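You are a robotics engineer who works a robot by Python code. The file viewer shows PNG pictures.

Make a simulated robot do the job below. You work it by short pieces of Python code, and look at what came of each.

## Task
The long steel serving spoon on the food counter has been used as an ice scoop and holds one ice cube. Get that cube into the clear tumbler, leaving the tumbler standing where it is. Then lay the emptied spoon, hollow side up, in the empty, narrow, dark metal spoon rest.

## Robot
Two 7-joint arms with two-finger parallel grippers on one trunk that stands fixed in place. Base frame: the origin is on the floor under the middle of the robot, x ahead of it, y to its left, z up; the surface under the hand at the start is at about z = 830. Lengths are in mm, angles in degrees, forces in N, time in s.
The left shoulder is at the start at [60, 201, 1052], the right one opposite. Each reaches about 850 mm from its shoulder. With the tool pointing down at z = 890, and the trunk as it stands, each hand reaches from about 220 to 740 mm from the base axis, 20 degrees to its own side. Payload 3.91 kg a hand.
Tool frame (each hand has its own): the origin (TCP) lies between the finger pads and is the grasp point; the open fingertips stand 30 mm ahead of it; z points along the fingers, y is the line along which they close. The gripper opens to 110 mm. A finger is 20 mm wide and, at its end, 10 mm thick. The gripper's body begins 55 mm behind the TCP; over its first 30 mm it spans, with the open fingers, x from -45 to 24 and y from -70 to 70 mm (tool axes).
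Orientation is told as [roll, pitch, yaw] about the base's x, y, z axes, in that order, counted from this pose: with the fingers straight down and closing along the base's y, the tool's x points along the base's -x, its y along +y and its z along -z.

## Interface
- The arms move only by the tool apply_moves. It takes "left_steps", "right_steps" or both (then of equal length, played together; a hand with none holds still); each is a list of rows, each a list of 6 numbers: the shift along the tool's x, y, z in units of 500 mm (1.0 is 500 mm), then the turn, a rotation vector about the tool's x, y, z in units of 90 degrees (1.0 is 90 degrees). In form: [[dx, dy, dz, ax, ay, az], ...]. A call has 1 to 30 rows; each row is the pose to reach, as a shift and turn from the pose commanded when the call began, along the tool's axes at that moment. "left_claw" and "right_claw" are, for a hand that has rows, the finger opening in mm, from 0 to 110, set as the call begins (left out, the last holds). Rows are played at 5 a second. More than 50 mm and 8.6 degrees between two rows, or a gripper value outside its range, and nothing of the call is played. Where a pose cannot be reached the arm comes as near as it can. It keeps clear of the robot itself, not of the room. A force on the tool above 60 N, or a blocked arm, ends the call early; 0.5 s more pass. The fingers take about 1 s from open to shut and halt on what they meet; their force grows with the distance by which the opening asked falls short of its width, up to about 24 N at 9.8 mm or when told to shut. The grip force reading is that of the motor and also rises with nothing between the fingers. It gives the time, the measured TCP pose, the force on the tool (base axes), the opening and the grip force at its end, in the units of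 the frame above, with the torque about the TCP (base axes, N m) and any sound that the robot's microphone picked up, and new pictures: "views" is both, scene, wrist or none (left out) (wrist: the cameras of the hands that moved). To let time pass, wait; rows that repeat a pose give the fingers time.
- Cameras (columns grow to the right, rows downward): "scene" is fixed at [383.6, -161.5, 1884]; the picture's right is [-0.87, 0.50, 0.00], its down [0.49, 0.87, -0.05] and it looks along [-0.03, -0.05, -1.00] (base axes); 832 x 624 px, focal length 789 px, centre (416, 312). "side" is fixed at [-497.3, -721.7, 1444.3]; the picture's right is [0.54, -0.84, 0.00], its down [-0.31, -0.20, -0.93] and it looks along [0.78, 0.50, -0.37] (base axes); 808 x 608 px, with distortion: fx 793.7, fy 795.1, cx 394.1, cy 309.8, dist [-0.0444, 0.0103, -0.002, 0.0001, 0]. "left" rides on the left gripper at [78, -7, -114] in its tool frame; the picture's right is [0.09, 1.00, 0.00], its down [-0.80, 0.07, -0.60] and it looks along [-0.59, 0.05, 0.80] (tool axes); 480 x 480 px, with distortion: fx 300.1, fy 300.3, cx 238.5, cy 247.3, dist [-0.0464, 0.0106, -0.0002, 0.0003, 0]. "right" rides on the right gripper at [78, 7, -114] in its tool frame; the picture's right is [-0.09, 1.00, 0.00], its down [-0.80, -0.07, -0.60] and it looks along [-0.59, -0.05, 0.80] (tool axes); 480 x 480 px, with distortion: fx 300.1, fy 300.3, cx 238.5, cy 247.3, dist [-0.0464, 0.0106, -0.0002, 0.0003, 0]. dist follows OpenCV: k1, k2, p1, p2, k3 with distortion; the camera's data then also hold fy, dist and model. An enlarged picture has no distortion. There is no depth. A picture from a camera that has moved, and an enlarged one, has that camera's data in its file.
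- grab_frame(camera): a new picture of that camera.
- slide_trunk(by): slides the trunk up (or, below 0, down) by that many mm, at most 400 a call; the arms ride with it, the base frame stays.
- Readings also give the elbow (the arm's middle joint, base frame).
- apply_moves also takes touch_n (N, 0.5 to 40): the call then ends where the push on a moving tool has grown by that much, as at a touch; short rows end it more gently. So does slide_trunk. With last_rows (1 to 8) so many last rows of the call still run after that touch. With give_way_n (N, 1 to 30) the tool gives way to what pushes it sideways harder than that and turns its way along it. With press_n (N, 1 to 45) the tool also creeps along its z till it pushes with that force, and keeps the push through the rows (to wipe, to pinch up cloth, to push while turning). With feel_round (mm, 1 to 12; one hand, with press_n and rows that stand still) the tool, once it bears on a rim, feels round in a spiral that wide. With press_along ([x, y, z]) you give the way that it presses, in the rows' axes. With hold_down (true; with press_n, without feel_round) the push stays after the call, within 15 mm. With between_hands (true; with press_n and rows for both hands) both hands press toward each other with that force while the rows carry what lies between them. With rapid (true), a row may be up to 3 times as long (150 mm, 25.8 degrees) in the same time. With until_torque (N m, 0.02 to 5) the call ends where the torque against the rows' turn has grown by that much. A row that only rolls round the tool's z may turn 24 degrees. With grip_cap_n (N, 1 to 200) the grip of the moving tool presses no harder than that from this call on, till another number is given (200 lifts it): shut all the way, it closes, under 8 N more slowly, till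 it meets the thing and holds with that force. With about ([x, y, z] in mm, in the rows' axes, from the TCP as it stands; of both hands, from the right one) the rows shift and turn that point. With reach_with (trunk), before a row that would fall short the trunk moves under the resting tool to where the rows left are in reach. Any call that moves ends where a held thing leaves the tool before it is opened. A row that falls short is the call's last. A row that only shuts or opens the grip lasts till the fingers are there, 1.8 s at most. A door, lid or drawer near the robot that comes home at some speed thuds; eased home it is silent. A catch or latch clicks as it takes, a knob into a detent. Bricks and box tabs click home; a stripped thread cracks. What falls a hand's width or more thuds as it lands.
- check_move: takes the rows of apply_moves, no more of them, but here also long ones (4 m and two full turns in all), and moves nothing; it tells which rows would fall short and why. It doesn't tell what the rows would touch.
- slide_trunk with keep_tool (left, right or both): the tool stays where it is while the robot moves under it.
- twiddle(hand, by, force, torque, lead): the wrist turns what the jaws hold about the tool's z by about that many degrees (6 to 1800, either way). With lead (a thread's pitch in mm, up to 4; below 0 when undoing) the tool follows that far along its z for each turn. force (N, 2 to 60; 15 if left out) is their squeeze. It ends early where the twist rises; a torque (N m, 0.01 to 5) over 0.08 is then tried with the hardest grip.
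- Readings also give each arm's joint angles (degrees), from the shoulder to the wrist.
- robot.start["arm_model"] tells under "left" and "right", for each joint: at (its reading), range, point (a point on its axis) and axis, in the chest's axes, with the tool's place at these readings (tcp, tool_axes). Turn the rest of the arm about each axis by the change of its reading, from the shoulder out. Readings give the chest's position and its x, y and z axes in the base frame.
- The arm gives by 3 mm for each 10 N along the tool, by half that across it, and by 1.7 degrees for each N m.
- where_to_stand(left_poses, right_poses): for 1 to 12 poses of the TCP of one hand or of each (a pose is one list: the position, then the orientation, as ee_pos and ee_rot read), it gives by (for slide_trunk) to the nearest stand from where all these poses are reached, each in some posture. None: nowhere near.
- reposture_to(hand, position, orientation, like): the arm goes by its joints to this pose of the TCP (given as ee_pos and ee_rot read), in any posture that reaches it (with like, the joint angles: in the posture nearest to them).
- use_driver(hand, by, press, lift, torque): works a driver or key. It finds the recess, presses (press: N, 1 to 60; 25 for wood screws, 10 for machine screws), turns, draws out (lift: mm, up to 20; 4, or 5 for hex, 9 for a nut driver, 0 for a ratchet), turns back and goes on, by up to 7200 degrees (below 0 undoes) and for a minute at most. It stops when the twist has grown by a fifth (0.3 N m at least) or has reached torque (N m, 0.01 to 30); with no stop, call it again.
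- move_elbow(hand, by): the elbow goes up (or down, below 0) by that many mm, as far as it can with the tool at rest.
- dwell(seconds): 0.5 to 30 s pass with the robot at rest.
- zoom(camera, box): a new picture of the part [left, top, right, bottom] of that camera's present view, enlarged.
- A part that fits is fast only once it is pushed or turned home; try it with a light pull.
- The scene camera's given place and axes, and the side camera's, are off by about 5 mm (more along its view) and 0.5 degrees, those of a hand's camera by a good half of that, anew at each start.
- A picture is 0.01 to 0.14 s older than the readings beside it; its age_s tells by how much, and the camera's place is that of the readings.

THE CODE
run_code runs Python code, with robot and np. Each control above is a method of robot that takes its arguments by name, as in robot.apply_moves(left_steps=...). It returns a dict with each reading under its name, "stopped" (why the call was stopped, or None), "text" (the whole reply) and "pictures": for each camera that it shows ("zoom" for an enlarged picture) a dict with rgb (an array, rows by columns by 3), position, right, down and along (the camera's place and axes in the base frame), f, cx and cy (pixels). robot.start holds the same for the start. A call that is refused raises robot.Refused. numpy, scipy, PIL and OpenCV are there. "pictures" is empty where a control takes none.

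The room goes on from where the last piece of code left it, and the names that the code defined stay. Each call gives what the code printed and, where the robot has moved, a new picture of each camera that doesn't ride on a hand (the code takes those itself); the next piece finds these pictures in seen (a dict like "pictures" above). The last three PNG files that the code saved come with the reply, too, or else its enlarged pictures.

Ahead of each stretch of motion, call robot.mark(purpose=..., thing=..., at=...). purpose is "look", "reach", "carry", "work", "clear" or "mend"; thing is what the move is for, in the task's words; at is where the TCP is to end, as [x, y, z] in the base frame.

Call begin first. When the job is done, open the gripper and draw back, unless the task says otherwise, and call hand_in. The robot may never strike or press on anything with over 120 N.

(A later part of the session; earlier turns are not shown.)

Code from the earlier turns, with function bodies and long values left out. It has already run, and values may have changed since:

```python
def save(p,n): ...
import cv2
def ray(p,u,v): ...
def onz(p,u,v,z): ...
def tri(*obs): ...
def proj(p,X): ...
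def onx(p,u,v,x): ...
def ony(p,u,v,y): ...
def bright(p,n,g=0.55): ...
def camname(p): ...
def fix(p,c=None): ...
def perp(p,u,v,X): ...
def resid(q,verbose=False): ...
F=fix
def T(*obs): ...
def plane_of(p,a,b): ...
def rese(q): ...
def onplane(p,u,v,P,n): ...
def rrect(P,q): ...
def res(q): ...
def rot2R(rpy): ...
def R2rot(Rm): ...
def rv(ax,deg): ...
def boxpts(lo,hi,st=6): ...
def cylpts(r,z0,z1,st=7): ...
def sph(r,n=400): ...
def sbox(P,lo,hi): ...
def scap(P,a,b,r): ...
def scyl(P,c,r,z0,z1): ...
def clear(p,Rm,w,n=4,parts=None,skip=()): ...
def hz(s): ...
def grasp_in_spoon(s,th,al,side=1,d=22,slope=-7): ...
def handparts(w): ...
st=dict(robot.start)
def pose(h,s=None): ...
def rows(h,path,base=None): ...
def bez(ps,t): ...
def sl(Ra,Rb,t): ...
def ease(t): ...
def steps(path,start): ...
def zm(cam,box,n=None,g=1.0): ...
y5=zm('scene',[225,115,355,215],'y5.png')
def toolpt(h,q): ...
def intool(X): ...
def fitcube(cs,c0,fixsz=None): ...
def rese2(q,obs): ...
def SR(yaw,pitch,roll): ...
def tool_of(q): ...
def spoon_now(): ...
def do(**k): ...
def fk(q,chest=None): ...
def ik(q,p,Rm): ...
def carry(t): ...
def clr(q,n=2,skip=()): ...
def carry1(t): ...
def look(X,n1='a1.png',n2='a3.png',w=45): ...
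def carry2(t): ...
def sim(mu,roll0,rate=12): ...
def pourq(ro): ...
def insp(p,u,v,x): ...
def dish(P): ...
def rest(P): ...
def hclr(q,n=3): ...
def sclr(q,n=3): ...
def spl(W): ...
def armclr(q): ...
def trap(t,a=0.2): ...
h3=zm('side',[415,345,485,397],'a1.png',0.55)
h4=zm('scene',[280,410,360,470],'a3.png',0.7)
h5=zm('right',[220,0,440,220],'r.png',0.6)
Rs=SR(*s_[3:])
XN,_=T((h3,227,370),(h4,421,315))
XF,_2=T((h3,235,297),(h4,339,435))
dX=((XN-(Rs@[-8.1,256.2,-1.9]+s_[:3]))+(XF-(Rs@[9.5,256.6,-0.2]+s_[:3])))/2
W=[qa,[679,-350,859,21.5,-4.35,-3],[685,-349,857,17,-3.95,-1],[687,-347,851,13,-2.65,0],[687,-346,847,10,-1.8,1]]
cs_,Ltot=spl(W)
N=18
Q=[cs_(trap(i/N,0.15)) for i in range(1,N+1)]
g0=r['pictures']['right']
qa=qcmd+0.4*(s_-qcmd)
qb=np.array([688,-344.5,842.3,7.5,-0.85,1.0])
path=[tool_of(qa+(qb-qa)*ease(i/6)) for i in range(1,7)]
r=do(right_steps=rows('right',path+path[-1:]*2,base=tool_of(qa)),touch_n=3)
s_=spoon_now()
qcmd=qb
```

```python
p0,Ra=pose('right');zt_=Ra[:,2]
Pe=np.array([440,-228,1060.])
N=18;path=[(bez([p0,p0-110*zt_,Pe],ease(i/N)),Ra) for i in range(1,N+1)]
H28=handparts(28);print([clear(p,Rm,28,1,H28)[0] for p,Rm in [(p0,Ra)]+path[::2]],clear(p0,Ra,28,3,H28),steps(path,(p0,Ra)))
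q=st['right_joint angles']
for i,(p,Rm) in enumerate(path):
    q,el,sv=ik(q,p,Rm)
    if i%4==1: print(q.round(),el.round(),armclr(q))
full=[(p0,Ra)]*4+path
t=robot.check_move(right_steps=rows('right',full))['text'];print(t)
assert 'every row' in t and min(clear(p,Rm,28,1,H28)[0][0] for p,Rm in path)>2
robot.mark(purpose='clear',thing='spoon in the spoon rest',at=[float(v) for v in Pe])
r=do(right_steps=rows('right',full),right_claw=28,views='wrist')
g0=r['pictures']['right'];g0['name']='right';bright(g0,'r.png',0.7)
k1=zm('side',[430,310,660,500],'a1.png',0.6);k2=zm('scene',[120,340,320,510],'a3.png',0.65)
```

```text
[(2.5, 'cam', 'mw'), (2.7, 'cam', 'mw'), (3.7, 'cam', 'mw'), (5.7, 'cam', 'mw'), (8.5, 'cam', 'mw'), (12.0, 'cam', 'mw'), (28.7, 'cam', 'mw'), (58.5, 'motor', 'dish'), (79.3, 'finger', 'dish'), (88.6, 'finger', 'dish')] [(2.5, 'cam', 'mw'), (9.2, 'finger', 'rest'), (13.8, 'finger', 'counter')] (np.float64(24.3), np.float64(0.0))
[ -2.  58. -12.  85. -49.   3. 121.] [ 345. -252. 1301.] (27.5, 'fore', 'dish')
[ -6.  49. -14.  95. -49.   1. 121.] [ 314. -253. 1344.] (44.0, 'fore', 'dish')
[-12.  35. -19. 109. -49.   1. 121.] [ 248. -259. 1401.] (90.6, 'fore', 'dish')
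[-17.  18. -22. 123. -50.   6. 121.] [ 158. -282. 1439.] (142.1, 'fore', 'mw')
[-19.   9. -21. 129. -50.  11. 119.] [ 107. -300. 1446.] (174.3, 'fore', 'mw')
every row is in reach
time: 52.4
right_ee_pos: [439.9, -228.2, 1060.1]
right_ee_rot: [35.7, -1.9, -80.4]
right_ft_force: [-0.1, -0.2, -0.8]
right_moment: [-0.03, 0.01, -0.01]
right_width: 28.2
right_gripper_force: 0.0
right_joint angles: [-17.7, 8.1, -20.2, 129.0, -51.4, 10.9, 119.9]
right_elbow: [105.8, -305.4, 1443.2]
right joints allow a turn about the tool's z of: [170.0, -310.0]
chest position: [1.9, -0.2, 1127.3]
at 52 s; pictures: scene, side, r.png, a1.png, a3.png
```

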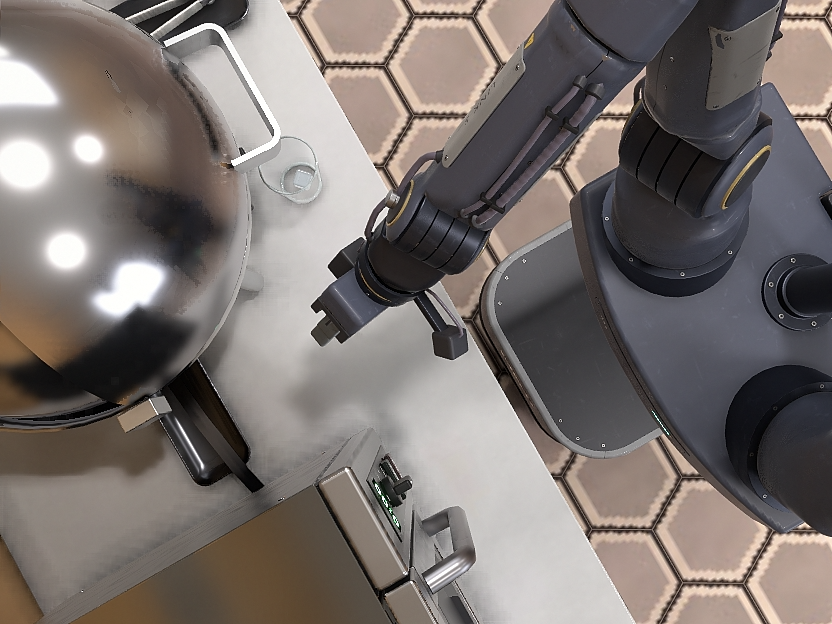

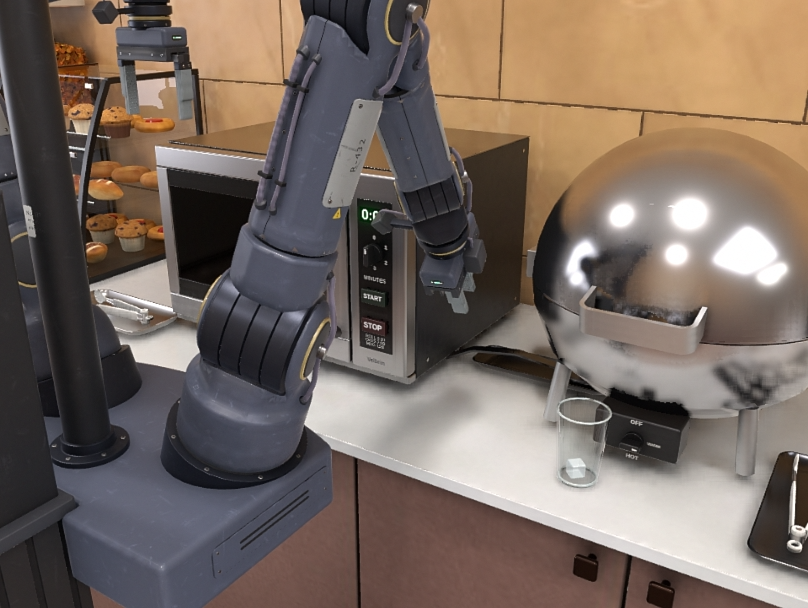

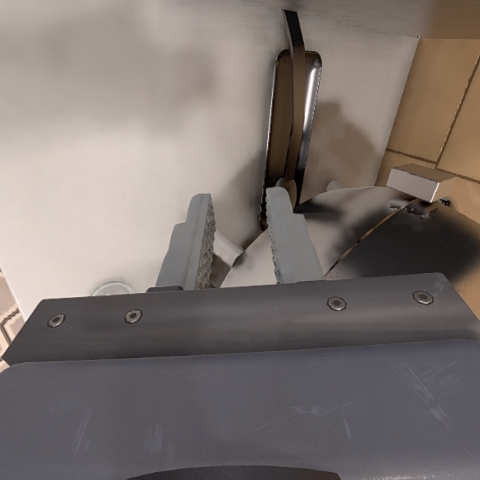

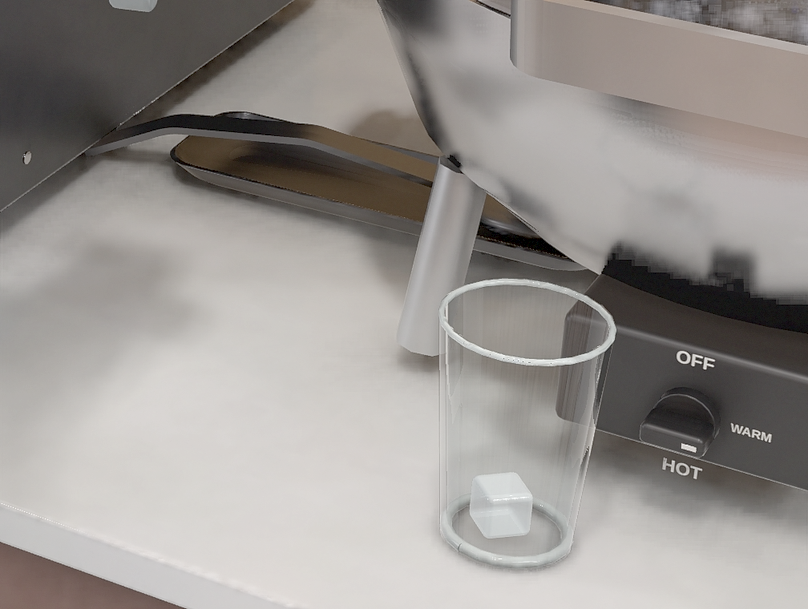

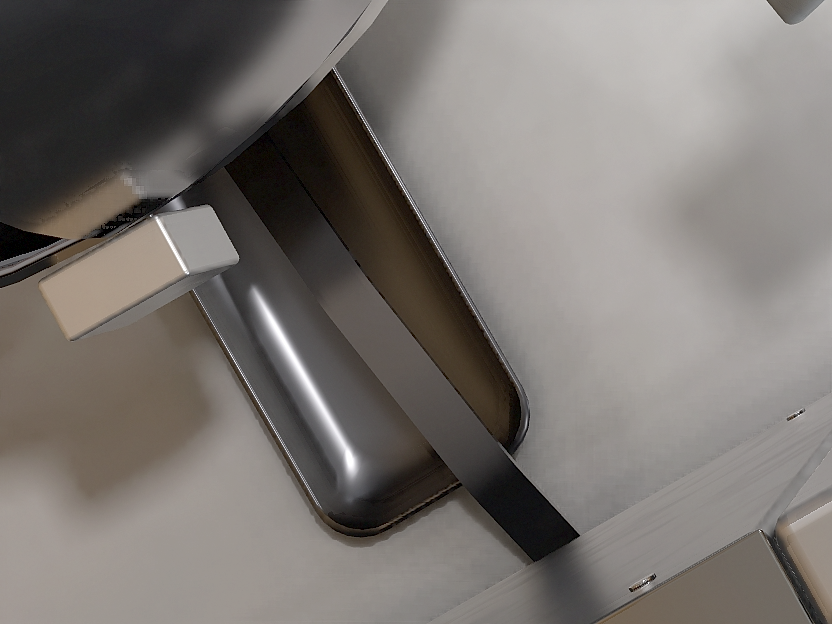

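```python
m1=zm('right',[180,0,420,240],'a1.png',0.55)
m2=zm('scene',[225,115,355,215],'a2.png')
m3=zm('side',[435,320,525,385],'a3.png',0.5)
d=np.abs(m2['rgb'].astype(float)/m2['rgb'].mean()-y5['rgb'].astype(float)/y5['rgb'].mean()).mean(2)
g_a=cv2.cvtColor(np.asarray(y5['rgb']).astype('uint8'),cv2.COLOR_RGB2GRAY).astype('float32')[110:290,380:620]
g_b=cv2.cvtColor(np.asarray(m2['rgb']).astype('uint8'),cv2.COLOR_RGB2GRAY).astype('float32')[110:290,380:620]
print('tumbler rim shift px (5 px = 1 mm)',cv2.phaseCorrelate(g_a,g_b))
print('rest end',[onz(F(k2),*q,845.6).round(1) for q in [(440,497),(390,527),(335,70),(520,390)]])
```

```text
tumbler rim shift px (5 px = 1 mm) ((2.807930950029373, -2.9612406345243443), 0.5870922565460205)
rest end [array([ 682.5, -142.9,  845.6]), array([ 702.9, -142.5,  845.6]), array([ 642. , -292.2,  845.6]), array([ 639.9, -161.6,  845.6])]
at 52 s; pictures: a1.png, a2.png, a3.png
```

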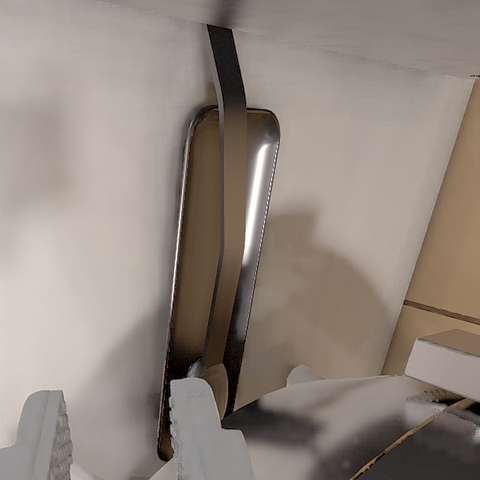

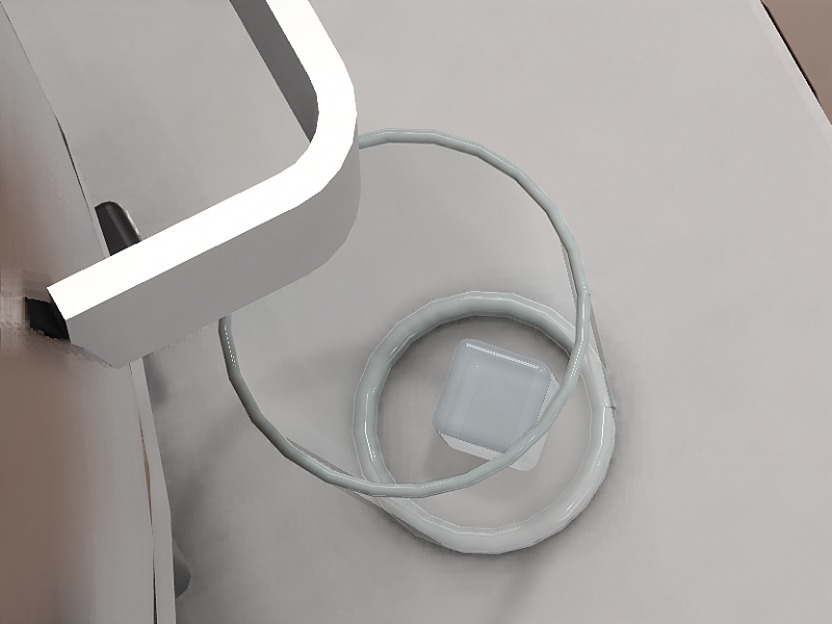

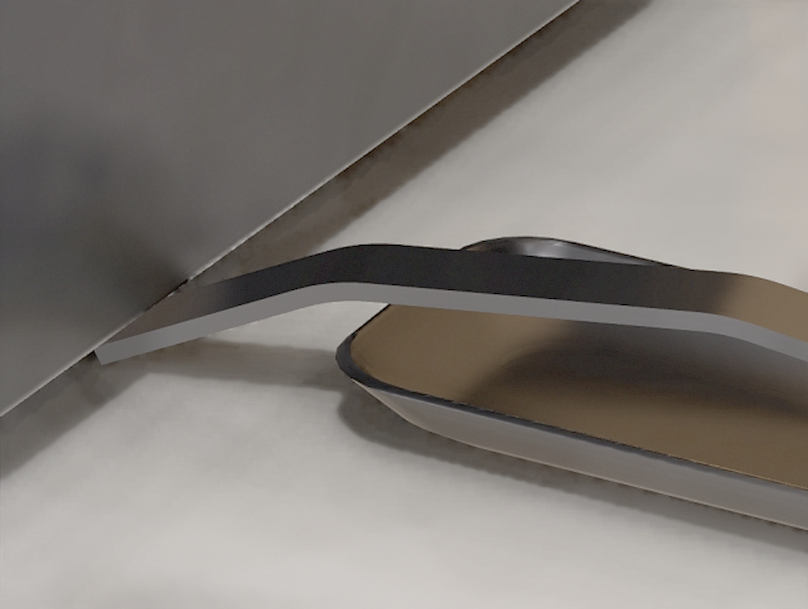

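Request:
hand_in()

```text
Handed in.
```

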